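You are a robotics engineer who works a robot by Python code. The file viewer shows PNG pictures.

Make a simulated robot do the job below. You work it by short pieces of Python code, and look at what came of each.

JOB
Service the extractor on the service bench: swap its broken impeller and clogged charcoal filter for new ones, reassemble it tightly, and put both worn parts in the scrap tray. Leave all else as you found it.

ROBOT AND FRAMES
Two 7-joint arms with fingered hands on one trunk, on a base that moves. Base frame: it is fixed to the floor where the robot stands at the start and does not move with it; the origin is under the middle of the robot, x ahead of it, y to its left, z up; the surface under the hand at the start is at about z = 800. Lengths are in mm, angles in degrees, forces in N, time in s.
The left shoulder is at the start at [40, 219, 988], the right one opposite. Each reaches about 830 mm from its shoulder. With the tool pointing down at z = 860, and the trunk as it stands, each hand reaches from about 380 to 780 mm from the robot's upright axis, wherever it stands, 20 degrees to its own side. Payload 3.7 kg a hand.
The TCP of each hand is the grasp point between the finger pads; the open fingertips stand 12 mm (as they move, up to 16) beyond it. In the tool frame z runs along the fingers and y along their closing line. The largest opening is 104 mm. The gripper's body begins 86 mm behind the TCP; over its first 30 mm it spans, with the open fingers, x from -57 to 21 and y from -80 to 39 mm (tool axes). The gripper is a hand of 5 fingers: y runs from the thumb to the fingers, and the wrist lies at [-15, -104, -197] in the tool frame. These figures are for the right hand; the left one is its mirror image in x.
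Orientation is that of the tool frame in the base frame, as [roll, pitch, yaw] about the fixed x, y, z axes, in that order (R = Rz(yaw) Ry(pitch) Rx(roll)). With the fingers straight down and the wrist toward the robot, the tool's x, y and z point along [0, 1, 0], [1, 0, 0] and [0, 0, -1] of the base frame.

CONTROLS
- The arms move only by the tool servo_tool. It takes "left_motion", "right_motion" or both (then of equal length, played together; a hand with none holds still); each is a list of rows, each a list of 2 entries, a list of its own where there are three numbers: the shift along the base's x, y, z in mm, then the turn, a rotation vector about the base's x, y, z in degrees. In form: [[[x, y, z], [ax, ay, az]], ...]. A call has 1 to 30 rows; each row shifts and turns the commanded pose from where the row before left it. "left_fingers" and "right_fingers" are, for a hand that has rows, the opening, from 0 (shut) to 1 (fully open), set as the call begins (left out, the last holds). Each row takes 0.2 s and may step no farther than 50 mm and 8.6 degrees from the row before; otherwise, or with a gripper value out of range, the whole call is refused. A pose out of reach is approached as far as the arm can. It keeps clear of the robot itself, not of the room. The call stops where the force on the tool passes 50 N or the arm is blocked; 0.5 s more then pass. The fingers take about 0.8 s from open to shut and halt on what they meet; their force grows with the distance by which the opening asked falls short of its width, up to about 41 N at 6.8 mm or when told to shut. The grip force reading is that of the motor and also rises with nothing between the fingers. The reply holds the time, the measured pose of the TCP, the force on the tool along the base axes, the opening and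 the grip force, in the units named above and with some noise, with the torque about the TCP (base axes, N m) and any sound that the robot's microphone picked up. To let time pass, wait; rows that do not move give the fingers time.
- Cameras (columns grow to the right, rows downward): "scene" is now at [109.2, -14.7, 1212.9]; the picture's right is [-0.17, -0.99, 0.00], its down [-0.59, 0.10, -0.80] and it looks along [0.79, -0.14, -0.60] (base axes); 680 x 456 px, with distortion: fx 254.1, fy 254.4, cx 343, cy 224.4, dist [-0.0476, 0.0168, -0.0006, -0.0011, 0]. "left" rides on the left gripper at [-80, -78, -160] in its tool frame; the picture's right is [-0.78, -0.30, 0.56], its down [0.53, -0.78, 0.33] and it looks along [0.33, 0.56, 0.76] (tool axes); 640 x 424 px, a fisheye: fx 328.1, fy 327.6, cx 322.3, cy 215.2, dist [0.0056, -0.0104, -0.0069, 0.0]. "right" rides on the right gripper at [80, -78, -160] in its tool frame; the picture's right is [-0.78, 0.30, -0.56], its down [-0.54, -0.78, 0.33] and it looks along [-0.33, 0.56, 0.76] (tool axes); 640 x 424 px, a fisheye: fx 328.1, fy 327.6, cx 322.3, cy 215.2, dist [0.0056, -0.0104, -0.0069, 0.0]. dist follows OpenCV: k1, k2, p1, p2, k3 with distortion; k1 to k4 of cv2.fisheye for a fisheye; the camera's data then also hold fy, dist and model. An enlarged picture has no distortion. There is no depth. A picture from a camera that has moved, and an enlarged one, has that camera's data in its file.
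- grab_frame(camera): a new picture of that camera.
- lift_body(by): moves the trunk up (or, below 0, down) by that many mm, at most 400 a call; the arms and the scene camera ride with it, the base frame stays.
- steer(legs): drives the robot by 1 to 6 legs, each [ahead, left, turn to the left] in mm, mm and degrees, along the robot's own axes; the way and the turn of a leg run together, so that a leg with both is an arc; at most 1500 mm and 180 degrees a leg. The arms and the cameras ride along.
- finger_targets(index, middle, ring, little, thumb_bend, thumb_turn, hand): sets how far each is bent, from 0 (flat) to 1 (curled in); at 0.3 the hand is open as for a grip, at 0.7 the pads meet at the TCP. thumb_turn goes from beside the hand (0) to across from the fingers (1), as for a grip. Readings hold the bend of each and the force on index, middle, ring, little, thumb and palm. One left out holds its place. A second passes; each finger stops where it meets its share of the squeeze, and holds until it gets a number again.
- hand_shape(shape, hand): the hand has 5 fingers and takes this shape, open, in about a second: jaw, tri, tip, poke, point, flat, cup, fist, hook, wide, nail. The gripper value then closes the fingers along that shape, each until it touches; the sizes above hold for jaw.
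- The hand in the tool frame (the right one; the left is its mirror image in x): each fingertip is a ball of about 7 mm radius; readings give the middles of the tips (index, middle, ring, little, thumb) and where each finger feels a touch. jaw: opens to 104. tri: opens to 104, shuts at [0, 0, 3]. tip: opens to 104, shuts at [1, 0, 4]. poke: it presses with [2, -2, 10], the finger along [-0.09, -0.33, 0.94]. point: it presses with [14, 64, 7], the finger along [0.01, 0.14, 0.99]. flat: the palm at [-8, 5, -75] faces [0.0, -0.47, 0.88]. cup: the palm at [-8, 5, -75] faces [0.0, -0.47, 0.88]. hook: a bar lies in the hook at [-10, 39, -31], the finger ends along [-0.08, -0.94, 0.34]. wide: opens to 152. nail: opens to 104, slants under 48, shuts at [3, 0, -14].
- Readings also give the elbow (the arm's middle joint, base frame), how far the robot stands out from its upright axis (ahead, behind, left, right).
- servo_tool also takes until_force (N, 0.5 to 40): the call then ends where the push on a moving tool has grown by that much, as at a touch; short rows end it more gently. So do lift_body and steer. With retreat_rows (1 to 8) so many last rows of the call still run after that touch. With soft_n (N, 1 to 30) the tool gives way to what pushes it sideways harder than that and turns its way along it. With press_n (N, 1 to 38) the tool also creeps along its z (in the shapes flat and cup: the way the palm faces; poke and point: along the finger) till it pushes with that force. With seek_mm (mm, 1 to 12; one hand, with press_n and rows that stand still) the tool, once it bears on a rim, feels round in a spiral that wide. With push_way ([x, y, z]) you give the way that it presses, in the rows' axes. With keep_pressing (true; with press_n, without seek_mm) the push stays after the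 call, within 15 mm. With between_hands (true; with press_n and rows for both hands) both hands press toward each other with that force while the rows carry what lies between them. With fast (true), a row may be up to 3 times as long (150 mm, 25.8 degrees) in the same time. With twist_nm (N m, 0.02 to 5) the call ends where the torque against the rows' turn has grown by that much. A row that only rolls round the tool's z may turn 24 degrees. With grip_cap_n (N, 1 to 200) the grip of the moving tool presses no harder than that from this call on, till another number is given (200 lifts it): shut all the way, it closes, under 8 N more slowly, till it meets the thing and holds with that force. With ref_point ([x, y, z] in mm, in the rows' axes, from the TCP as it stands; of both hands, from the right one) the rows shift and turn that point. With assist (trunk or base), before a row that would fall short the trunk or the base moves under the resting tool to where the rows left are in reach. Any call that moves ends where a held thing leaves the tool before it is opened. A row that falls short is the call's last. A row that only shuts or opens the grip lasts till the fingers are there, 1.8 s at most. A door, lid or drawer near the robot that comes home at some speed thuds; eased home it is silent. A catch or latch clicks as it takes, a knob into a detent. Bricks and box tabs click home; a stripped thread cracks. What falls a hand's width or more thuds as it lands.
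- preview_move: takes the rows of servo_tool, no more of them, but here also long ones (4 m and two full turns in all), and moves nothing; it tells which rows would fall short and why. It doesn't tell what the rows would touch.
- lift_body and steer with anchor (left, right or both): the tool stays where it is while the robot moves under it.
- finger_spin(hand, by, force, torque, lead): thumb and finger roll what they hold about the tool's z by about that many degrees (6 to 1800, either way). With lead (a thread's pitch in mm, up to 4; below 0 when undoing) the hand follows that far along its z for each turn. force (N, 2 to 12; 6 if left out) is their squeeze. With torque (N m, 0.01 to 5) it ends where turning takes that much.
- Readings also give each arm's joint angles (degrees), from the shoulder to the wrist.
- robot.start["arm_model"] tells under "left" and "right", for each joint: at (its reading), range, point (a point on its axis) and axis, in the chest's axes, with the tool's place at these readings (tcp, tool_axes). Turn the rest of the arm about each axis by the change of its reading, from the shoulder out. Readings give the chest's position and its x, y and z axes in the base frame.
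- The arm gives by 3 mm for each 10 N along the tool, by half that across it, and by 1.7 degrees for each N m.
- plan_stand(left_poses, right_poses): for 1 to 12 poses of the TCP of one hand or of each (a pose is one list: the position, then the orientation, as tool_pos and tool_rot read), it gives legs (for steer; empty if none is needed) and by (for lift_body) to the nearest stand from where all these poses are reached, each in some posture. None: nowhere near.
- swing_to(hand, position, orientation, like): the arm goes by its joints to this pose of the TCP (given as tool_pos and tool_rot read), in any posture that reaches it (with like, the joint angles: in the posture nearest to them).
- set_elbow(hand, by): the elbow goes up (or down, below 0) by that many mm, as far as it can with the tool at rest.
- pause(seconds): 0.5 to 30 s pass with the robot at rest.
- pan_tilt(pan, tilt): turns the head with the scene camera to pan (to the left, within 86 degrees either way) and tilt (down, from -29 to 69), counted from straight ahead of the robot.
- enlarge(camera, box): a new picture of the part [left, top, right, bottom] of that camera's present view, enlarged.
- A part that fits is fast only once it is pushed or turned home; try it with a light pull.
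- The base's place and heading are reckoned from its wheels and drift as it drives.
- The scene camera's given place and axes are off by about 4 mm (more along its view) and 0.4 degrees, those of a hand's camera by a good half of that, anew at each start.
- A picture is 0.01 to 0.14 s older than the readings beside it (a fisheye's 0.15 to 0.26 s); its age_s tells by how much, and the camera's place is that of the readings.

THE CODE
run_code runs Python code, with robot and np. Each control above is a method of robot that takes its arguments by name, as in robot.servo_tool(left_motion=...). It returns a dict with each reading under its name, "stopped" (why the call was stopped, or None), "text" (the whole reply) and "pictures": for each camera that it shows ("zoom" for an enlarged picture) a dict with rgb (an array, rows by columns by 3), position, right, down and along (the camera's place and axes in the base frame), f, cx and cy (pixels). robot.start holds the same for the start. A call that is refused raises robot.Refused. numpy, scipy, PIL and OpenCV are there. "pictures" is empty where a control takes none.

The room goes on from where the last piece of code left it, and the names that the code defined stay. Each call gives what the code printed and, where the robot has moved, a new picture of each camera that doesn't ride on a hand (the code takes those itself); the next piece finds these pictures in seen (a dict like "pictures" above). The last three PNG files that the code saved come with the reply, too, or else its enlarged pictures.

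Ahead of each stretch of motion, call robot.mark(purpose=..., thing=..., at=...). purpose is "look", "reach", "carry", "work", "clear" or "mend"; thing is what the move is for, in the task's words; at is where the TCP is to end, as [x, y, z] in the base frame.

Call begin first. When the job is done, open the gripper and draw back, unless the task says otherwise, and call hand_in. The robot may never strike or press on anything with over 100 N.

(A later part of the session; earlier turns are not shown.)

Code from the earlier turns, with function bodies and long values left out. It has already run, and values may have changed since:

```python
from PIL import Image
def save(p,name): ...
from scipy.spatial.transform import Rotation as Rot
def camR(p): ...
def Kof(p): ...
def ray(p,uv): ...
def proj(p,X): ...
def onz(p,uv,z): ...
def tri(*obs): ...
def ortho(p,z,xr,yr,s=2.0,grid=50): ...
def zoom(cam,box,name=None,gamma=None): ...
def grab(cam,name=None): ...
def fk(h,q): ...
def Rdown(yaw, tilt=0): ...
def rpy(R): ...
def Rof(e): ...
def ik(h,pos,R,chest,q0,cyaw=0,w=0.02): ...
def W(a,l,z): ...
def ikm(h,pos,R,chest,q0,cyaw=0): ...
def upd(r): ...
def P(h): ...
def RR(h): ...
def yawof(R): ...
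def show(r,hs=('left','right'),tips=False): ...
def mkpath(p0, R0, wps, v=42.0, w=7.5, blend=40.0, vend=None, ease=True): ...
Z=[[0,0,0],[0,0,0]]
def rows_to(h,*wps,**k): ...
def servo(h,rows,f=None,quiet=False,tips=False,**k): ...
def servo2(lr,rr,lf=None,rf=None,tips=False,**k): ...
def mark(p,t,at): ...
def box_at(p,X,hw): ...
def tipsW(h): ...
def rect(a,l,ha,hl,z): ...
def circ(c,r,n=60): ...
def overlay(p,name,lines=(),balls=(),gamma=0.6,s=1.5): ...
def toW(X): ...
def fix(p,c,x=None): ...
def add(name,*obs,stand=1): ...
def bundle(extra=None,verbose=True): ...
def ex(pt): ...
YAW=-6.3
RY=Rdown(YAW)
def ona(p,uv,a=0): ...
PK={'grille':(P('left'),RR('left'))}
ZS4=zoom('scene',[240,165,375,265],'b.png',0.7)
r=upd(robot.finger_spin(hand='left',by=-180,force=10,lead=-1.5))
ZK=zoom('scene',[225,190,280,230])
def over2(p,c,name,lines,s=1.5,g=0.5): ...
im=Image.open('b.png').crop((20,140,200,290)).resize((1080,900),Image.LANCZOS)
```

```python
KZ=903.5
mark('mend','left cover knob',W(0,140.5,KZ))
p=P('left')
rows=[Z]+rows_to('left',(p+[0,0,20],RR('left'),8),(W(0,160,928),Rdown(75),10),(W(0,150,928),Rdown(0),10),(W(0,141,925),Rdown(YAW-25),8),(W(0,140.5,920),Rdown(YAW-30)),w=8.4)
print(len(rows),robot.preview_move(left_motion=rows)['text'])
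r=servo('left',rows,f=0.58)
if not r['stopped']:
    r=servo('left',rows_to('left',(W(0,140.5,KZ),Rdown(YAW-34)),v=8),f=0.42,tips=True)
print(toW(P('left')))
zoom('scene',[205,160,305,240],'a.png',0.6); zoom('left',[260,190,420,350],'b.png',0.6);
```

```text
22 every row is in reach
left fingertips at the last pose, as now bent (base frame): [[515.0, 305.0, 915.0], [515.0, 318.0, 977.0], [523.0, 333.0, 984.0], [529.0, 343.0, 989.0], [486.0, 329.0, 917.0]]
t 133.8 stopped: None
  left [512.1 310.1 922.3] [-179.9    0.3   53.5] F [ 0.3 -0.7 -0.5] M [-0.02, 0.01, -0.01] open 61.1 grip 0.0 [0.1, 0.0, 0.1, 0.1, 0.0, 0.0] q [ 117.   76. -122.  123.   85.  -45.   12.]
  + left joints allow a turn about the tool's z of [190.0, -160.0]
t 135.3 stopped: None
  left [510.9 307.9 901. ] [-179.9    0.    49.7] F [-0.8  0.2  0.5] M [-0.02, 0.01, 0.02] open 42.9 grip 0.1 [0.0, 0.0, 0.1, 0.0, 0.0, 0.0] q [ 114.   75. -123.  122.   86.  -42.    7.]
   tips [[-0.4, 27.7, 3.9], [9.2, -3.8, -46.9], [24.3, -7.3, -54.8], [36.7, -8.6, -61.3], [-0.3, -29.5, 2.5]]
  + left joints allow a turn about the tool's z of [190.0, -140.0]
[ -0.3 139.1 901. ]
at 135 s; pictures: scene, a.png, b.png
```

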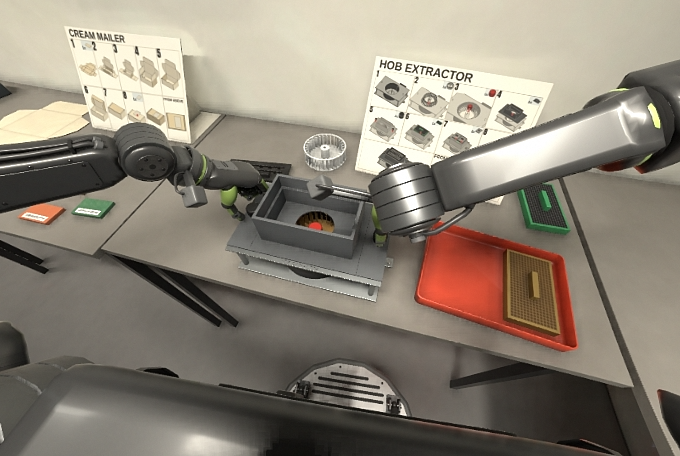

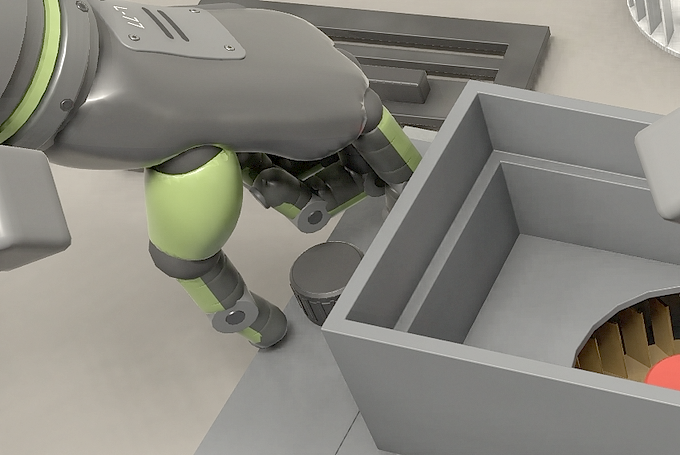

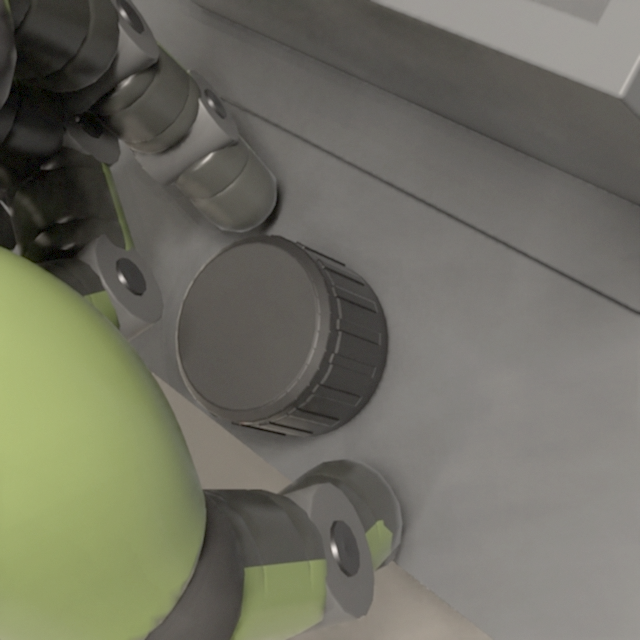

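```python
CMD={h:[P(h),RR(h)] for h in ('left','right')}
def track(h,rows,r):
    p,R=CMD[h]
    if r['stopped']: CMD[h]=[P(h),RR(h)]; return
    for s,w in rows: p=p+np.array(s); R=Rot.from_rotvec(np.radians(w)).as_matrix()@R
    if np.linalg.norm(P(h)-p)>6: CMD[h]=[P(h),RR(h)]; return
    k=0.35 if np.linalg.norm(r[h+'_contact_force'])<4 else 0.0
    p=p+k*(P(h)-p); R=Rot.from_rotvec(k*Rot.from_matrix(RR(h)@R.T).as_rotvec()).as_matrix()@R
    CMD[h]=[p,R]
def rows_to(h,*wps,**k): return mkpath(CMD[h][0],CMD[h][1],list(wps),**k)
def servo(h,rows,f=None,quiet=False,tips=False,**k):
    r=None
    for i in range(0,len(rows),30):
        a={h+'_motion':rows[i:i+30]}
        if f is not None: a[h+'_fingers']=float(f)
        r=upd(robot.servo_tool(**a,**k)); track(h,rows[i:i+30],r)
        if any(x in k for x in ('press_n','soft_n')): CMD[h]=[P(h),RR(h)]
        if r['stopped']: break
    if not quiet: show(r,(h,),tips)
    return r
def servo2(lr,rr,lf=None,rf=None,tips=False,**k):
    n=max(len(lr),len(rr)); lr=lr+[Z]*(n-len(lr)); rr=rr+[Z]*(n-len(rr))
    for i in range(0,n,30):
        a={'left_motion':lr[i:i+30],'right_motion':rr[i:i+30]}
        if lf is not None: a['left_fingers']=float(lf)
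        if rf is not None: a['right_fingers']=float(rf)
        r=upd(robot.servo_tool(**a,**k)); track('left',lr[i:i+30],r); track('right',rr[i:i+30],r)
        if r['stopped']: break
    show(r,tips=tips); return r
def roll_rows(h,ang,step=14):
    n=max(1,int(np.ceil(abs(ang)/step))); ax=-CMD[h][1][:,2]
    return [[[0,0,0],(ax*ang/n).tolist()] for _ in range(n)]
def brief(r,h,tag=''):
    t=np.array(r[h+'_fingertips']); m=r.get(h+'_mean force',r[h+'_contact_force'])
    print(tag,'t',r['t'],toW(P(h)),'yaw %.1f'%(yawof(RR(h))-YAW),'F',np.array(m),'Mz',r[h+'_moment'][2],'op',r[h+'_opening'],'ff',r[h+'_finger forces'],'tips',t[0],t[4],'touch',[x for x in r.get(h+'_touch',[]) if x],r['stopped'] or '',r.get('sound',''))
    for k in r:
        if 'sound' in k or 'heard' in k: print('   ',k,r[k])
CMD['left'][0]=CMD['left'][0]+[0,0,1]
mark('work','left cover knob',W(0,140.5,KZ))
d=W(0,140.5,KZ)-CMD['left'][0]
r=servo('left',[[d.tolist(),[0,0,0]],Z],f=0,grip_cap_n=14,quiet=True); brief(r,'left','grip')
r=servo('left',roll_rows('left',70),twist_nm=0.5,quiet=True); brief(r,'left','turn'); print(r['text'][-400:])
zoom('left',[260,190,420,350],'b.png',0.6);
```

```text
grip t 136.2 [  0.2 141.2 904. ] yaw -34.0 F [ 1.  -1.3 -0.1] Mz -0.01 op 26.9 ff [1.4, 0.0, 0.0, 0.0, 0.0, 0.0] tips [-0.5 20.1  5.1] [ -0.1 -22.4   3.3] touch [[-1.2, 15.4, 5.5]]  
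turn t 137.8 [  0.5 139.6 902.7] yaw 36.1 F [-1.3 -1.3 -0.4] Mz -0.05 op 24.8 ff [11.4, 0.0, 0.0, 0.0, 12.5, 0.0] tips [-0.5 18.4  3.2] [  0.4 -19.3   3.1] touch [[0.0, 13.9, 3.2], [0.8, -13.9, 2.2]]  
26.9, -114.6, 82.9, -61.2]
right_elbow: [415.1, -244.8, 1242.5]
left joints allow a turn about the tool's z of: [260.0, -70.0]
trunk travel left (down, up): [-366.0, 105.0]
robot x, y, heading: [90.6, 52.3, 0.0]
stands out: [467.0, 366.0, 549.0, 367.0]
chest position: [90.2, 54.2, 1127.3]
chest axes: [[1.0, -0.0007, -0.002], [0.0007, 1.0, -0.0008], [0.002, 0.0008, 1.0]]
head pan, tilt: [7.9, 53.9]
at 138 s; pictures: scene, b.png
```

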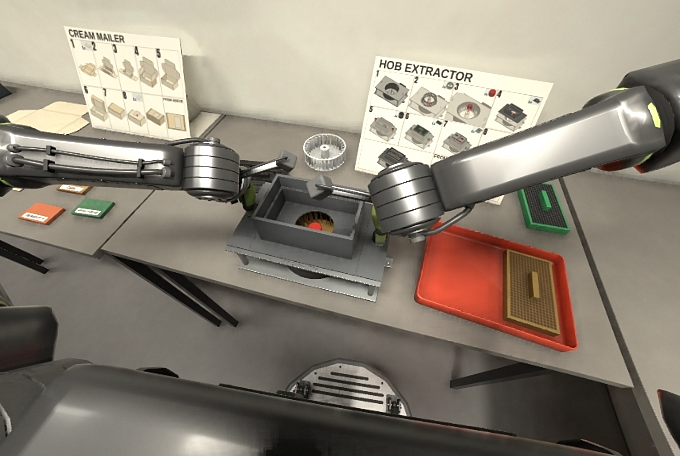

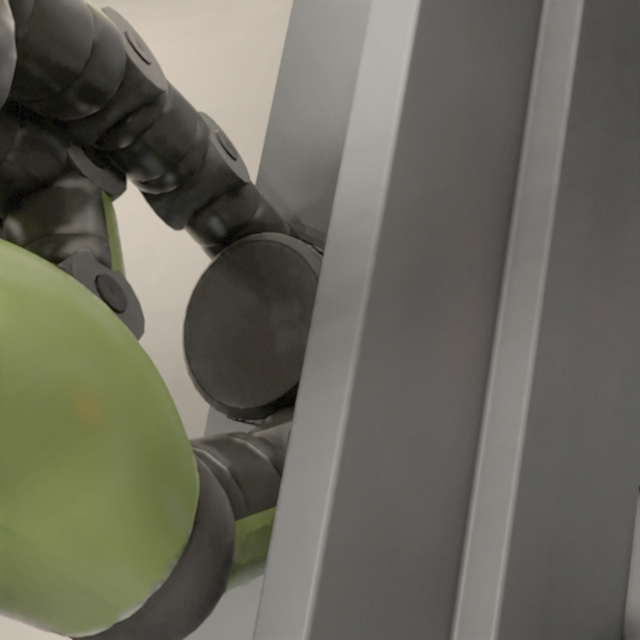

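```python
def recenter(h,tgt,lim=2.0):
    d=np.array(tgt)-CMD[h][0]; return [[np.clip(d,-lim,lim).tolist(),[0,0,0]]]
def back(h,tgt,yaw,f=0.40,step=18):
    ang=yaw+YAW-yawof(CMD[h][1])
    return servo(h,recenter(h,tgt,4)+[Z]+roll_rows(h,ang,step),f=f,quiet=True)
def turn(h,yaw,cap=14,tw=0.4,step=14,pull=0):
    r=servo(h,[Z,Z,Z],f=0,grip_cap_n=cap,quiet=True)
    ang=yaw+YAW-yawof(CMD[h][1])
    rows=roll_rows(h,ang,step)
    if pull: rows+=[[[0,0,pull],[0,0,0]],Z,Z]
    return servo(h,rows,twist_nm=tw,quiet=True)
zk=KZ
for i in range(5):
    r=back('left',W(0,140.5,zk),-35)
    if r['stopped']: brief(r,'left','back');break
    if i==0: KA=zoom('left',[280,230,400,350])
    r=turn('left',36); brief(r,'left','turn')
    if r['stopped']: break
    zk+=0.25
r=back('left',W(0,140.5,zk),-35); brief(r,'left','back')
KB=zoom('left',[280,230,400,350])
for p,n in ((KA,'a.png'),(KB,'b.png')): overlay(fix(p,'left'),n,[circ(W(0,140.5,907),13),circ(W(0,140.5,889),14),rect(0,0,90,115,889)],gamma=.5,s=1.2)
```

```text
turn t 145.6 [ -2.4 142.  902.7] yaw 35.9 F [-2.7  3.   0.1] Mz -0.02 op 25.6 ff [11.6, 0.0, 0.1, 0.0, 13.1, 0.1] tips [-0.1 19.   2.5] [ -0.2 -18.9   3. ] touch [[-2.3, 14.2, 2.7], [-0.8, -14.2, 3.4]]  
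turn t 151.2 [  1.5 141.1 903.4] yaw 35.9 F [-0.6 -0.7 -0.8] Mz -0.01 op 22.7 ff [12.4, 0.0, 0.0, 0.0, 13.7, 0.0] tips [ 0.  18.7  3.4] [  0.1 -19.2   3.2] touch [[1.3, 14.1, 4.1], [-0.2, -13.9, 2.5]]  
turn t 157.8 [ -0.6 140.8 903.9] yaw 36.0 F [ 0.2 -2.8  0.5] Mz -0.05 op 20.9 ff [13.7, 0.1, 0.0, 0.1, 14.3, 0.0] tips [-1.3 18.4  4.2] [ -0.5 -19.    3.2] touch [[-0.7, 14.4, 3.8], [-1.2, -13.8, 2.8]]  
turn t 164.3 [ -0.8 141.6 902.8] yaw 36.0 F [-0.1 -2.6 -0.5] Mz -0.03 op 24.8 ff [12.1, 0.0, 0.0, 0.0, 13.3, 0.1] tips [ 0.5 18.1  3. ] [ -0.4 -18.2   3.3] touch [[-1.2, 13.2, 3.1], [1.2, -14.4, 2.6]]  
turn t 169.5 [ -0.7 139.1 905.3] yaw 35.9 F [-0.5 -0.1  0.3] Mz -0.03 op 21.7 ff [13.4, 0.1, 0.0, 0.1, 13.5, 0.0] tips [-0.3 18.3  3.1] [  1.2 -18.4   2.5] touch [[1.0, 13.8, 3.7], [0.0, -13.6, 3.2]]  
back t 172.2 [ -1.  139.6 905.8] yaw -34.7 F [ 0.3  0.9 -0.2] Mz -0.02 op 41.7 ff [0.0, 0.0, 0.0, 0.0, 0.1, 0.0] tips [ 0.5 27.9  4.2] [ -0.2 -29.1   2.8] touch []
at 172 s; pictures: scene, a.png, b.png
```

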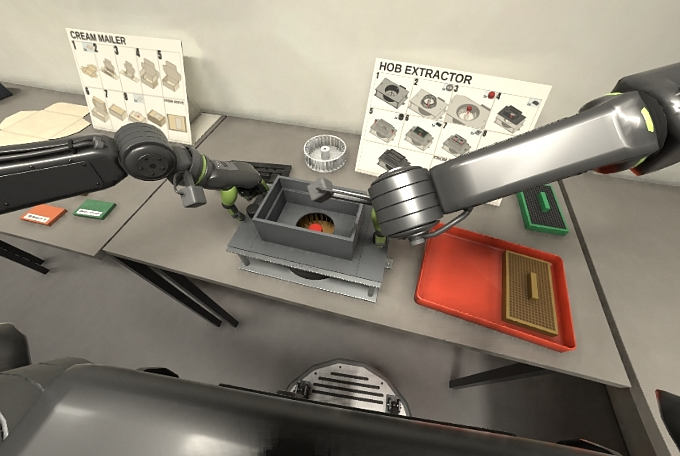

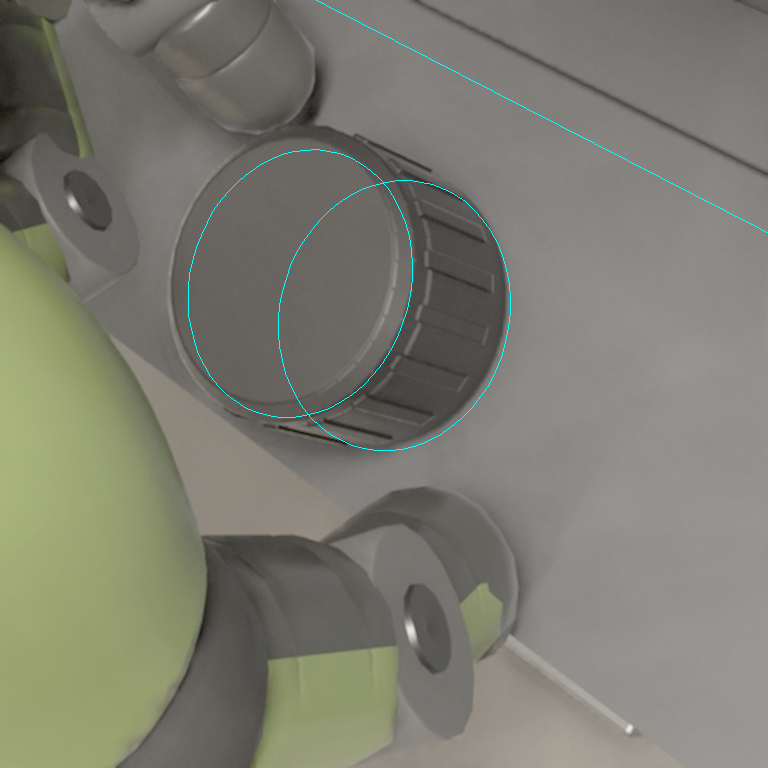

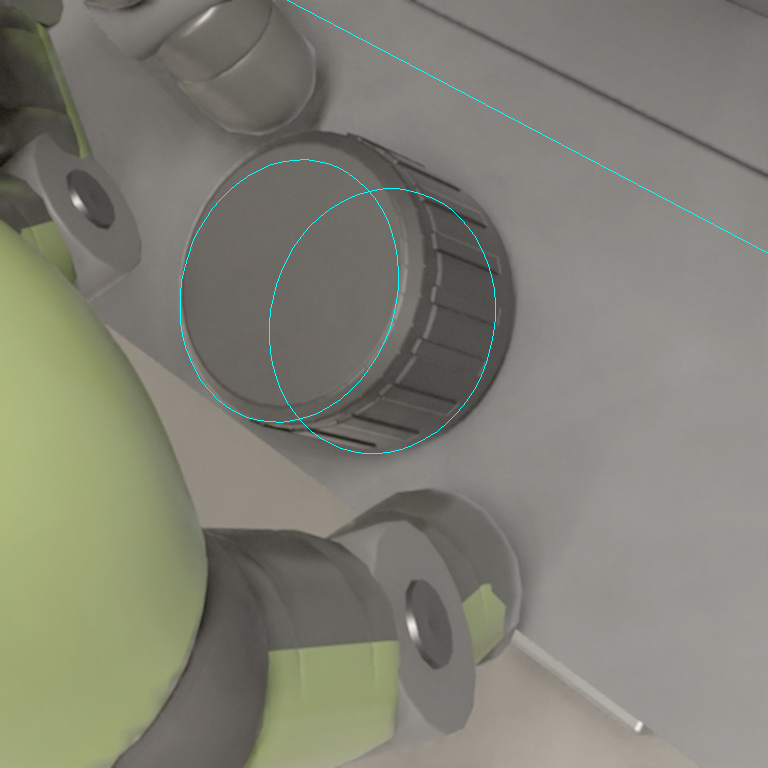

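```python
r=turn('left',0); brief(r,'left','turn')
KC=zoom('left',[280,230,400,350],'a.png',0.5)
r=servo('left',[[[0,0,1.5],[0,0,0]]]*4,until_force=4,quiet=True); brief(r,'left','pull')
KD=zoom('left',[280,230,400,350],'b.png',0.5)
ZK2=zoom('scene',[225,190,280,230]); over2(ZK2,'scene','c.png',[circ(W(0,140.5,907),15),rect(0,0,60.5,95.5,960.5)],s=1.6)
```

```text
turn t 176.0 [ -1.  139.5 905.8] yaw -0.3 F [-0.3 -0.6 -1. ] Mz -0.02 op 23.8 ff [12.6, 0.0, 0.0, 0.0, 12.8, 0.0] tips [ 0.4 18.1  3.6] [  0.1 -18.5   2.9] touch [[0.1, 13.8, 4.6], [0.1, -14.0, 2.0]]  
pull t 177.1 [ -0.7 139.3 905.7] yaw -0.4 F [-0.6  0.7  1.5] Mz -0.02 op 23.8 ff [12.4, 0.0, 0.0, 0.0, 13.1, 0.0] tips [ 0.4 18.1  3.6] [  0.1 -18.5   2.9] touch [[0.1, 14.1, 4.1], [-0.5, -14.1, 3.1]] stopped in row 3 (left hand): the force on the tool changed by as much as was asked; the commanded pose now lies on the row's line, as far along as the tool got
at 177 s; pictures: scene, a.png, b.png, c.png
```

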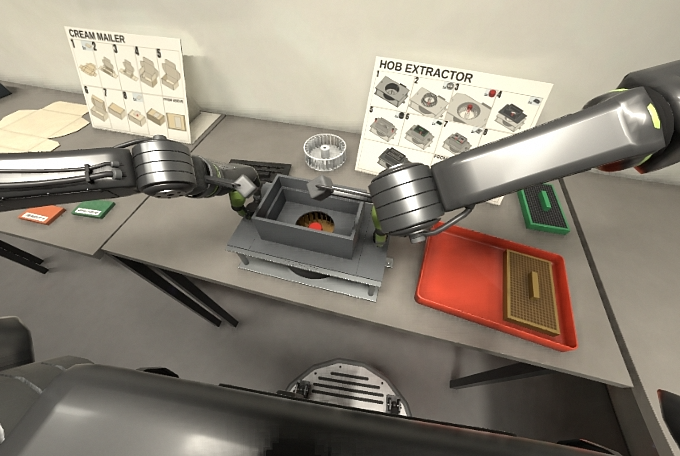

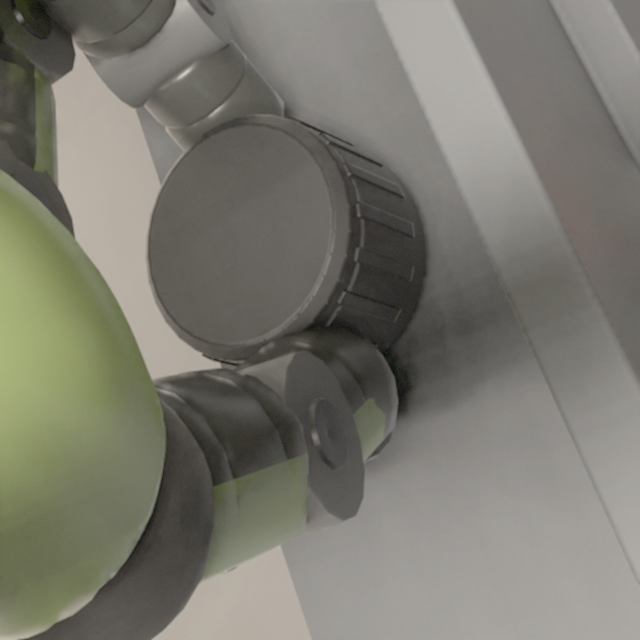

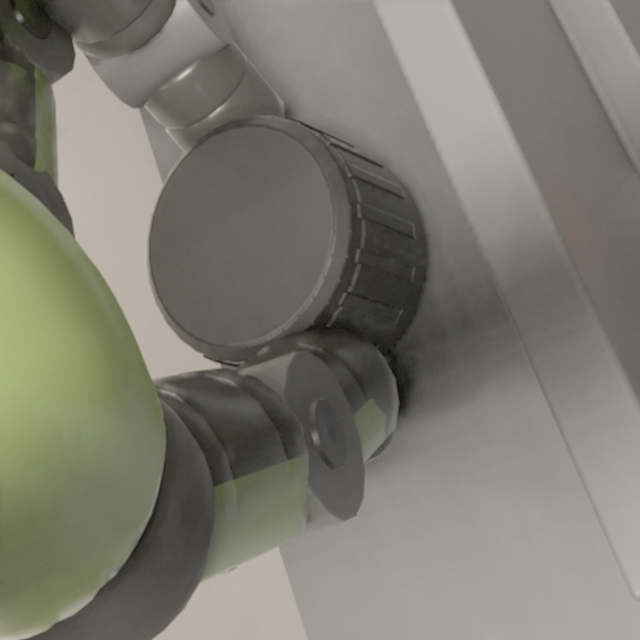

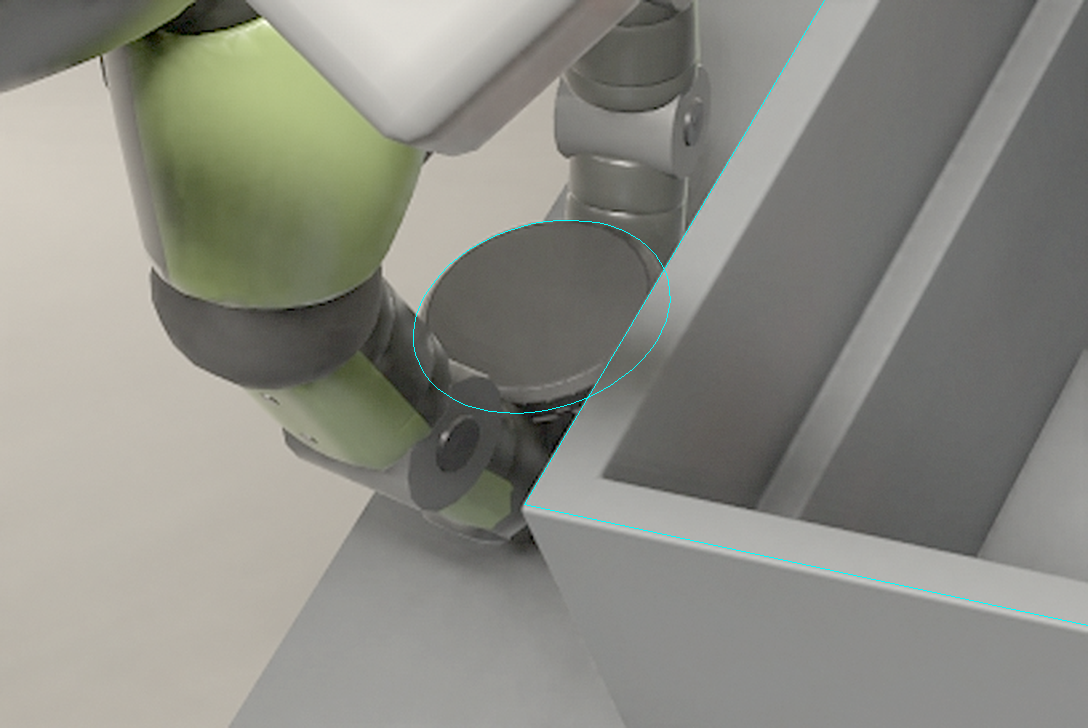

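```python
def back(h,tgt,yaw,f=0.40,step=18):
    ang=yaw+YAW-yawof(CMD[h][1])
    return servo(h,recenter(h,tgt,5)+roll_rows(h,ang,step),f=f,quiet=True)
def undo_stroke(h,yaw,cap=14,pull=3,tw=0.4,step=14,grip=True):
    rows=([Z,Z,Z] if grip else [])+([[[0,0,pull],[0,0,0]]] if pull else [])
    ang=yaw+YAW-yawof(CMD[h][1])
    return servo(h,rows+roll_rows(h,ang,step),f=0,grip_cap_n=cap,twist_nm=tw,quiet=True)
def is_free(h,r):
    if r[h+'_contact_force'][2]<-1.8: return False
    z0=P(h)[2]
    r=servo(h,[[[0,0,2],[0,0,0]]]*3,until_force=3,quiet=True); brief(r,h,'  pull')
    return not r['stopped']
mark('work','left cover knob',W(0,140.5,908))
r=undo_stroke('left',36,grip=False); brief(r,'left','turn')
nL=0; zk=905.5; free=False
for i in range(6):
    r=back('left',W(0,140.5,zk),-35)
    if r['stopped']: brief(r,'left','back');break
    r=undo_stroke('left',36); brief(r,'left','turn'); nL+=1
    if r['stopped']: break
    if is_free('left',r): free=True; break
    zk+=0.25
print(free,nL)
ZK2=zoom('scene',[225,190,280,230]); over2(ZK2,'scene','c.png',[circ(W(0,140.5,907),15),rect(0,0,60.5,95.5,960.5)],s=1.6)
```

```text
turn t 178.4 [  0.  140.7 906.8] yaw 36.2 F [ 0.  -2.  -6.5] Mz -0.02 op 23.6 ff [11.9, 0.0, 0.0, 0.0, 12.8, 0.0] tips [ 0.4 18.1  3.6] [  0.1 -18.5   2.9] touch [[-0.3, 14.3, 3.0], [-0.1, -13.9, 2.3]]  
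turn t 183.2 [ -0.4 141.3 906.1] yaw 36.0 F [-2.5 -0.2 -4.9] Mz -0.05 op 22.2 ff [11.7, 0.1, 0.0, 0.1, 14.1, 0.0] tips [-0.1 17.4  4.2] [  2.1 -19.7   2.9] touch [[-1.3, 13.1, 2.9], [2.5, -15.0, 1.8]]  
turn t 188.1 [ -0.  141.8 906.6] yaw 36.2 F [-4.8  1.2 -5. ] Mz -0.06 op 23.4 ff [10.8, 0.0, 0.1, 0.0, 13.9, 0.1] tips [-0.5 18.2  3.5] [  2.  -18.8   2.8] touch [[-1.7, 13.7, 3.2], [-0.1, -14.9, 2.7]]  
turn t 193.7 [ -2.2 141.3 904.6] yaw 36.2 F [-1.2  1.3 -4.2] Mz -0.02 op 25.0 ff [10.7, 0.0, 0.0, 0.1, 12.1, 0.0] tips [-0.9 18.2  4.8] [  1.8 -17.8   2.9] touch [[-1.8, 14.2, 3.8], [-0.2, -14.1, 1.6]]  
turn t 198.3 [  0.3 141.3 905.5] yaw 36.0 F [-0.9 -0.9 -4.9] Mz 0.0 op 24.1 ff [11.8, 0.0, 0.0, 0.1, 13.2, 0.1] tips [-0.8 17.4  4.5] [  0.5 -19.    2.5] touch [[-0.3, 13.3, 4.1], [0.0, -14.1, 2.0]]  
turn t 203.3 [  0.4 140.3 906.4] yaw 36.0 F [-0.2 -1.  -4.6] Mz -0.01 op 22.1 ff [12.7, 0.0, 0.0, 0.1, 13.2, 0.0] tips [-1.9 18.4  3.9] [  1.3 -19.4   2.9] touch [[-1.5, 14.2, 3.5], [0.9, -14.4, 1.5]]  
turn t 208.1 [ -0.2 142.4 907. ] yaw 36.2 F [ 2.9  0.  -3.4] Mz -0.04 op 18.4 ff [14.5, 0.0, 0.1, 0.1, 12.7, 0.0] tips [ 0.5 18.1  4.7] [  0.2 -20.1   3.2] touch [[0.5, 14.0, 4.2], [0.2, -15.6, 3.3]]  
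False 6
at 208 s; pictures: scene, c.png
```

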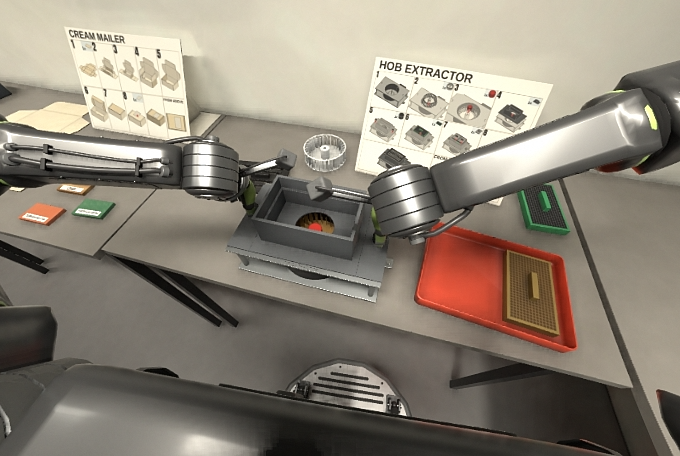

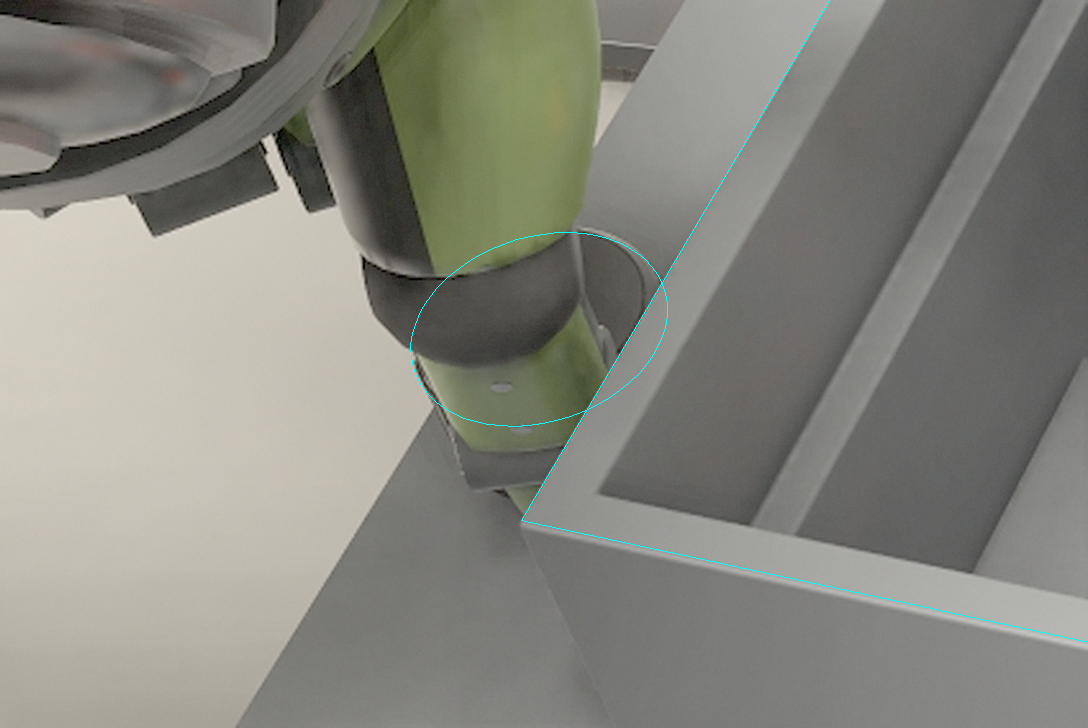

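```python
for i in range(8):
    r=back('left',W(0,140.5,zk),-35)
    if r['stopped']: brief(r,'left','back');break
    if i==4: ZK2=zoom('scene',[225,190,280,230]); over2(ZK2,'scene','c.png',[circ(W(0,140.5,907),15),rect(0,0,60.5,95.5,960.5)],s=1.6)
    r=undo_stroke('left',36); brief(r,'left','turn'); nL+=1
    if r['stopped']: break
    if is_free('left',r): free=True; break
    zk+=0.2
print(free,nL,zk)
```

```text
turn t 212.8 [ -0.3 139.7 909.1] yaw 35.9 F [-1.3 -0.5 -2.5] Mz -0.05 op 21.3 ff [11.7, 0.0, 0.0, 0.0, 12.8, 0.0] tips [ 0.2 18.2  4.6] [  1.7 -19.2   2.8] touch [[-2.0, 14.2, 3.6], [0.6, -14.9, 3.0]]  
turn t 217.6 [  0.  141.7 907.3] yaw 36.3 F [-0.3  0.8 -6.7] Mz -0.02 op 21.4 ff [12.0, 0.0, 0.0, 0.0, 13.4, 0.0] tips [-0.2 18.   4.5] [ -1.2 -18.9   3. ] touch [[-1.3, 14.1, 4.0], [-1.0, -15.0, 2.5]]  
turn t 222.4 [ -0.2 140.1 909. ] yaw 36.0 F [ 1.   0.8 -3.5] Mz -0.04 op 18.7 ff [13.9, 0.1, 0.1, 0.0, 13.8, 0.0] tips [-1.  17.9  4.9] [ -0.7 -18.7   3. ] touch [[-1.5, 14.0, 4.5], [-0.9, -14.3, 0.9]]  
turn t 227.1 [ -2.1 141.  908.5] yaw 35.8 F [-2.6  0.7 -3.7] Mz -0.02 op 21.6 ff [11.8, 0.1, 0.1, 0.0, 13.7, 0.0] tips [-0.7 19.4  4.2] [  1.4 -17.7   2.9] touch [[-0.5, 15.0, 3.9], [0.2, -14.3, 3.4]]  
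turn t 232.2 [ -0.7 139.4 908.3] yaw 35.9 F [-0.3  0.7 -5.1] Mz 0.0 op 21.8 ff [12.7, 0.0, 0.0, 0.1, 12.8, 0.0] tips [-2.2 18.4  4.1] [  1.6 -19.4   2.9] touch [[-1.4, 14.1, 4.8], [0.8, -14.9, 1.9]]  
turn t 236.7 [ -0.7 141.1 910. ] yaw 36.0 F [ 0.6 -2.8 -5.6] Mz -0.04 op 25.4 ff [11.4, 0.1, 0.1, 0.0, 12.3, 0.1] tips [ 0.3 19.3  3.4] [  0.  -19.1   2.7] touch [[0.0, 14.0, 2.8], [-0.1, -14.4, 2.0]]  
turn t 241.9 [ -1.1 140.6 909.2] yaw 35.8 F [-1.3 -2.4 -6.3] Mz -0.05 op 24.4 ff [10.9, 0.0, 0.1, 0.0, 13.6, 0.0] tips [ 0.1 18.7  4. ] [ -0.5 -19.6   3.2] touch [[1.7, 14.5, 3.8], [-0.5, -14.0, 1.2]]  
turn t 247.1 [ -0.3 141.2 912. ] yaw 35.8 F [-1.9 -1.4  0.6] Mz 0.03 op 24.5 ff [11.8, 0.0, 0.1, 0.1, 13.9, 0.1] tips [-0.5 18.2  2.8] [ -0.5 -18.    2.5] touch [[0.1, 15.3, 3.2], [-1.5, -13.3, 3.0]]  
  pull t 248.3 [  0.5 140.6 918.2] yaw 35.8 F [-0.1  0.3 -0.9] Mz 0.01 op 24.4 ff [13.3, 0.1, 0.0, 0.1, 13.4, 0.0] tips [-0.5 18.2  2.8] [ -0.2 -18.3   3.4] touch [[0.4, 16.0, 3.2], [0.3, -13.0, 2.7]]  
True 14 908.4000000000003
at 248 s; pictures: scene, c.png
```

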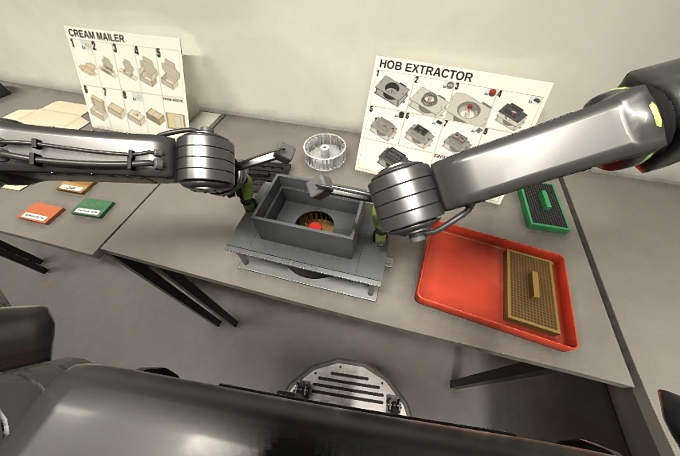

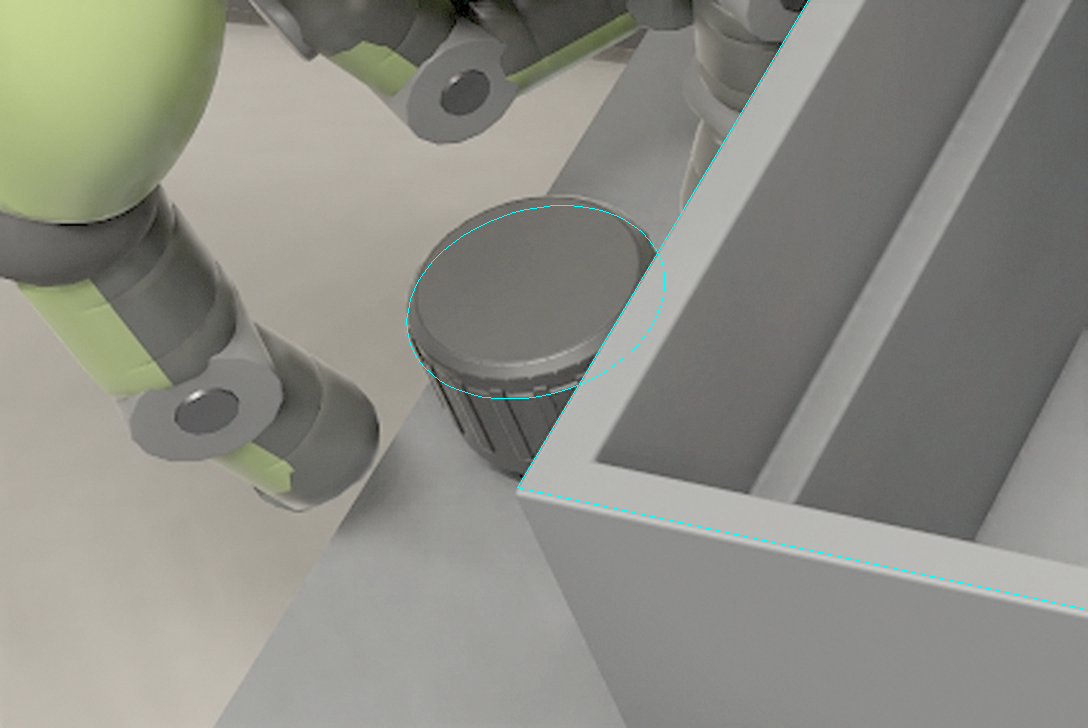

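```python
G_kL=(P('left'),RR('left'))
mark('carry','left cover knob',W(95,483,817))
Rk=Rdown(YAW+25)
lr=rows_to('left',(P('left')+[0,0,28],RR('left'),12),(W(30,260,950),None,60),(W(95,483,900),Rk,60),(W(95,483,828),Rk))
rr=[Z]*4+rows_to('right',(W(0,-140.5,903.5),Rdown(YAW-34)),v=8,w=8)
n=max(len(lr),len(rr)); print(robot.preview_move(left_motion=lr+[Z]*(n-len(lr)),right_motion=rr+[Z]*(n-len(rr)))['text'])
r=servo2(lr,rr,rf=0.42)
if not r['stopped']:
    r=servo('left',[[[0,0,-3],[0,0,0]]]*7,until_force=2.5,tips=True)
grab('left','a.png'); zoom('right',[220,190,380,350],'b.png',0.6)
ZS5=zoom('scene',[215,160,405,305],'c.png',0.7)
```

```text
every row is in reach
left fingertips at the last pose, as now bent (base frame): [[661.0, 645.0, 825.0], [639.0, 646.0, 887.0], [630.0, 662.0, 893.0], [626.0, 673.0, 899.0], [626.0, 634.0, 825.0]]
right fingertips at the last pose, as now bent (base frame): [[504.0, 9.0, 900.0], [472.0, 25.0, 951.0], [458.0, 15.0, 960.0], [450.0, 8.0, 966.0], [455.0, 51.0, 901.0]]
t 251.4 stopped: None
  left [645.3 638.9 827.1] [-179.9    0.   108.8] F [-0.6  0.3 -0.3] M [-0.05, 0.0, 0.04] open 24.4 grip 14.0 [13.1, 0.0, 0.0, 0.0, 13.1, 0.1] q [  93.   67. -118.   61.   92.  -33.   18.]
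  right [479.6  31.4 904.7] [-180.     0.    49.9] F [-0.2  0.5  0.3] M [-0.02, 0.0, -0.03] open 44.8 grip 0.1 [0.1, 0.0, 0.0, 0.0, 0.0, 0.0] q [ 107.    6. -110.  115. -103.   98.  -33.]
  + left_touch [[-0.2, 15.1, 2.8], None, None, None, [0.2, -13.9, 2.5]]
  + left joints allow a turn about the tool's z of [0.0, -90.0]
  + right joints allow a turn about the tool's z of [250.0, -100.0]
t 253.1 stopped: stopped in row 6 (left hand): the force on the tool changed by as much as was asked; the commanded pose now lies on the row's line, as far along as the tool got
  left [644.3 640.1 815.6] [-179.9    0.   108.8] F [ 0.  -0.7  0.2] M [0.05, -0.02, 0.0] open 24.4 grip 14.1 [13.1, 0.0, 0.1, 0.1, 12.9, 0.1] q [  91.   66. -117.   60.   93.  -31.   18.]
   tips [[-0.5, 18.2, 2.8], [8.2, -2.4, -58.7], [25.5, -4.0, -64.7], [37.0, -5.7, -71.6], [-0.2, -18.3, 3.4]]
  + left_touch [[-0.1, 15.1, 3.1], None, None, None, [-1.1, -13.3, 1.8]]
  + left joints allow a turn about the tool's z of [0.0, -90.0]
  + stopped in row 6 (left hand) the force on the tool changed by as much as was asked; the commanded pose now lies on the row's line, as far along as the tool got
at 253 s; pictures: scene, a.png, b.png, c.png
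```

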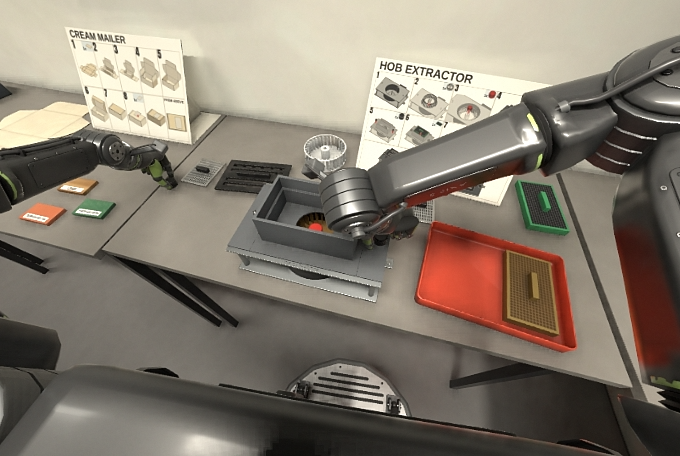

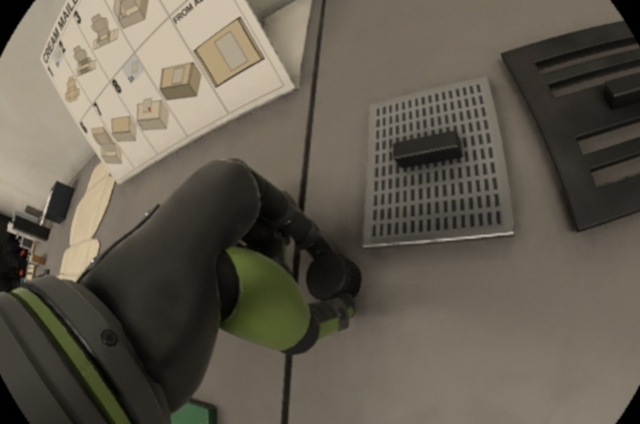

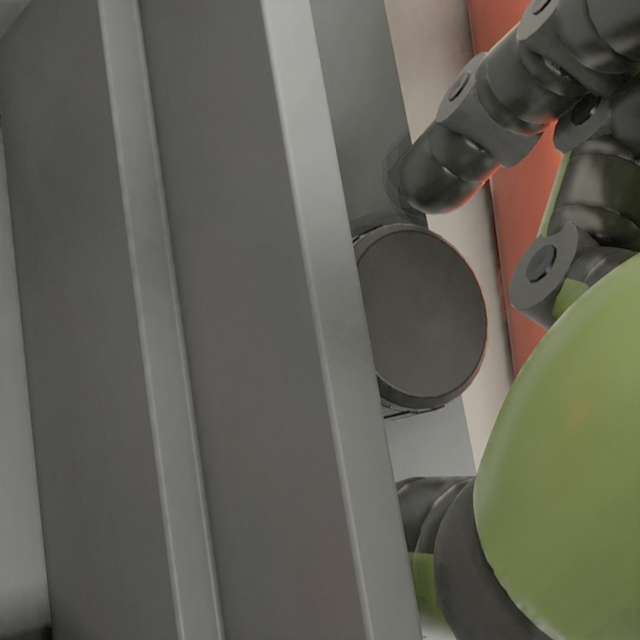

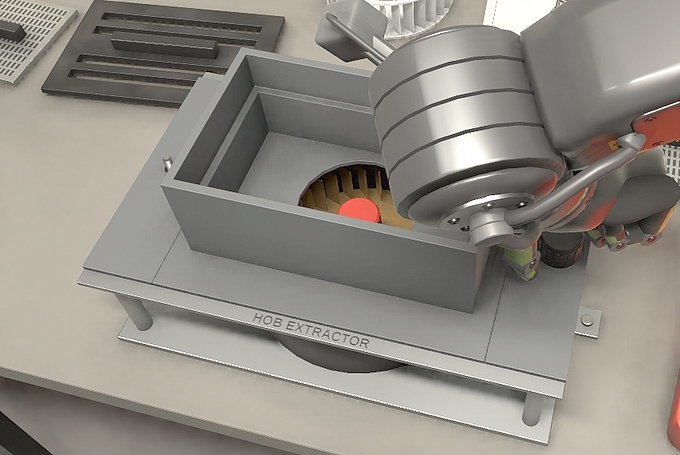

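```python
PK['kL']=(P('left'),RR('left'))
mark('clear','left cover knob',W(40,330,980))
r=servo('left',[Z,Z],f=0.44,quiet=True)
r=servo('left',rows_to('left',(P('left')+[0,0,50],RR('left'),25),(W(30,340,990),RY)))
mark('work','right cover knob',W(0,-140.5,903.5))
r=servo('right',recenter('right',W(0,-140.5,903.5))+[Z,Z,Z],f=0,grip_cap_n=30,quiet=True); brief(r,'right','grip')
for i in range(8):
    r=servo('right',roll_rows('right',4),twist_nm=0.6,quiet=True); brief(r,'right','turn')
    if r['stopped'] or (i>1 and abs(r['right_moment'][2])<0.07): break
```

```text
t 257.8 stopped: None
  left [562.7 504.7 991.5] [-179.7    0.1   83.8] F [-0.8  0.1  0.7] M [-0.02, -0.02, -0.02] open 46.5 grip 0.1 [0.1, 0.0, 0.0, 0.0, 0.0, 0.0] q [ 113.   85. -103.  100.   87.  -62.   10.]
  + left joints allow a turn about the tool's z of [110.0, -180.0]
grip t 260.7 [  -1.4 -139.3  904.5] yaw -34.0 F [-0.7  1.1 -0.2] Mz -0.04 op 23.0 ff [25.2, 0.0, 0.0, 0.0, 27.7, 0.0] tips [ 0.2 18.   3.1] [  0.8 -18.6   1.9] touch [[1.2, 14.8, 3.2], [1.2, -14.1, 2.3]]  
turn t 261.3 [  -1.5 -139.5  904.4] yaw -29.9 F [-0.5  3.7 -0.2] Mz -0.03 op 23.0 ff [25.1, 0.0, 0.0, 0.0, 28.1, 0.1] tips [ 0.2 18.   3.1] [  0.8 -18.6   1.9] touch [[0.7, 15.4, 3.8], [0.2, -13.6, 2.0]]  
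turn t 261.8 [  -1.4 -139.6  904.4] yaw -26.0 F [-1.   3.8  0.5] Mz -0.01 op 23.0 ff [25.2, 0.1, 0.0, 0.0, 28.1, 0.0] tips [ 0.2 18.   3.1] [  0.8 -18.6   1.9] touch [[1.4, 15.5, 3.0], [-0.8, -13.7, 2.9]]  
turn t 262.4 [  -1.4 -139.6  904.5] yaw -22.0 F [-0.6  2.8  0.5] Mz 0.0 op 23.0 ff [25.4, 0.1, 0.0, 0.0, 27.9, 0.1] tips [ 0.2 18.   3.1] [  0.8 -18.6   1.9] touch [[0.4, 14.4, 3.4], [-0.4, -13.8, 2.5]]
at 262 s; pictures: scene
```

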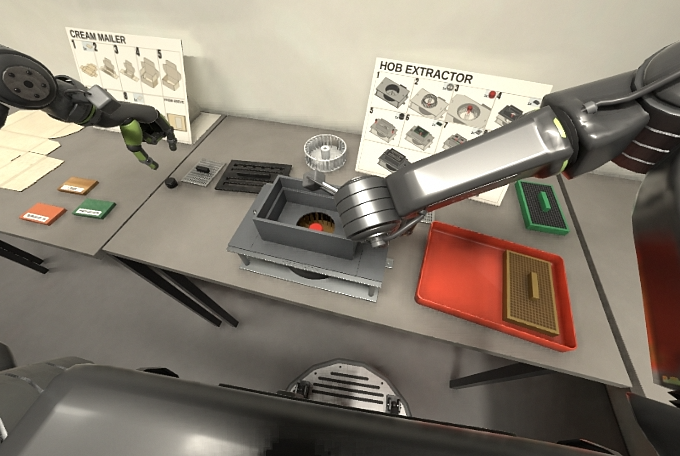

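```python
r=undo_stroke('right',36,pull=0,grip=False,cap=14); brief(r,'right','turn')
nR=1; zk=903.7; free=False
for i in range(27):
    r=back('right',W(0,-140.5,zk),-35)
    if r['stopped']: brief(r,'right','back');break
    pull=3 if nR>=18 else 0
    r=undo_stroke('right',36,pull=pull,step=18); nR+=1
    brief(r,'right','turn%d'%nR)
    if r['stopped'] or r['right_opening']<14: break
    if pull and is_free('right',r): free=True; break
    zk+=0.2
    if nR==12: break
print(free,nR,zk)
ZK3=zoom('scene',[352,215,407,255]); over2(ZK3,'scene','c.png',[circ(W(0,-140.5,907),15),rect(0,0,60.5,95.5,960.5)],s=1.6)
zoom('right',[220,190,380,350],'b.png',0.6);
```

```text
turn t 264.2 [   0.2 -140.6  904.1] yaw 36.0 F [ 0.   1.5 -0.9] Mz -0.06 op 24.3 ff [12.3, 0.0, 0.0, 0.0, 12.1, 0.1] tips [ 0.6 18.9  3.9] [ -0.1 -18.1   2.4] touch [[0.1, 13.3, 4.6], [0.3, -14.1, 3.6]]  
turn2 t 268.8 [   1.3 -141.8  902.9] yaw 36.3 F [1.7 1.6 0.3] Mz -0.04 op 22.7 ff [14.3, 0.0, 0.0, 0.0, 11.7, 0.1] tips [-0.2 18.1  3.4] [  1.1 -19.2   3.2] touch [[0.2, 14.2, 4.1], [0.6, -14.5, 2.5]]  
turn3 t 273.4 [   0.8 -140.7  904.4] yaw 36.6 F [ 2.8  1.4 -0.2] Mz -0.06 op 22.4 ff [13.3, 0.1, 0.1, 0.1, 11.0, 0.1] tips [ 1.3 17.9  4.1] [  1.7 -19.7   1.9] touch [[0.2, 14.2, 4.4], [2.4, -14.4, 2.4]]  
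turn4 t 278.0 [   1.3 -140.8  903.3] yaw 36.2 F [ 3.1 -1.1 -0.4] Mz -0.04 op 20.9 ff [15.8, 0.1, 0.0, 0.0, 13.7, 0.0] tips [-0.3 16.7  4. ] [  0.7 -20.3   3. ] touch [[1.7, 14.2, 4.7], [0.5, -15.9, 3.0]]  
turn5 t 283.0 [   2.  -140.4  904.6] yaw 36.6 F [ 3.8 -0.4  0.8] Mz -0.01 op 23.1 ff [13.6, 0.0, 0.1, 0.0, 11.8, 0.0] tips [-0.1 18.5  4. ] [  0.2 -18.7   3.4] touch [[0.2, 14.8, 3.7], [0.1, -14.2, 3.1]]  
turn6 t 288.0 [   1.  -141.1  903.5] yaw 36.3 F [ 1.8 -2.9 -0.2] Mz -0.05 op 25.1 ff [12.1, 0.0, 0.0, 0.0, 12.2, 0.0] tips [ 0.4 19.9  4. ] [  0.4 -18.    1.8] touch [[-1.0, 15.0, 3.8], [1.1, -13.8, 1.7]]  
turn7 t 293.2 [  -0.  -141.5  904.6] yaw 36.4 F [ 2.  -3.5  0.3] Mz -0.04 op 21.4 ff [14.2, 0.0, 0.0, 0.1, 12.8, 0.1] tips [-0.1 17.8  4.1] [ -1.6 -18.8   2.5] touch [[0.4, 14.6, 3.8], [0.9, -14.2, 2.4]]  
turn8 t 299.2 [   1.1 -141.1  905.6] yaw 36.1 F [ 4.5 -2.5  0.3] Mz -0.05 op 20.6 ff [14.6, 0.0, 0.0, 0.0, 12.2, 0.0] tips [ 0.4 18.3  5.5] [ -0.4 -18.7   2.6] touch [[0.7, 13.8, 4.8], [-0.7, -14.4, 1.6]]  
turn9 t 305.7 [   0.6 -142.7  904.5] yaw 36.2 F [ 2.2 -2.9  0.6] Mz -0.02 op 24.2 ff [12.8, 0.0, 0.0, 0.0, 12.5, 0.0] tips [ 1.3 18.7  4.3] [ -0.4 -18.2   2.1] touch [[-0.3, 14.7, 3.9], [0.7, -12.6, 2.0]]  
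turn10 t 310.1 [  -1.9 -140.9  905.4] yaw 35.9 F [ 0.  -3.4  1.4] Mz -0.05 op 24.6 ff [10.1, 0.0, 0.0, 0.1, 10.4, 0.1] tips [ 0.4 19.1  3.3] [ -0.2 -18.8   2.8] touch [[1.3, 15.6, 4.4], [-1.6, -14.1, 2.7]]  
turn11 t 315.3 [   1.2 -140.1  906.3] yaw 36.0 F [ 1.  -1.3  0.7] Mz -0.02 op 22.0 ff [12.8, 0.0, 0.0, 0.1, 13.5, 0.1] tips [ 0.7 18.4  3.8] [  0.7 -19.2   3. ] touch [[0.1, 14.0, 3.5], [1.1, -14.5, 3.1]]  
turn12 t 320.1 [   0.3 -141.4  905.6] yaw 36.3 F [ 0.  -2.7  1.8] Mz -0.01 op 25.0 ff [12.4, 0.1, 0.0, 0.0, 13.5, 0.1] tips [ 0.2 18.7  4.7] [  0.8 -18.9   3.7] touch [[-1.5, 14.4, 5.1], [1.0, -13.8, 3.0]]  
False 12 905.9000000000005
at 320 s; pictures: scene, c.png, b.png
```

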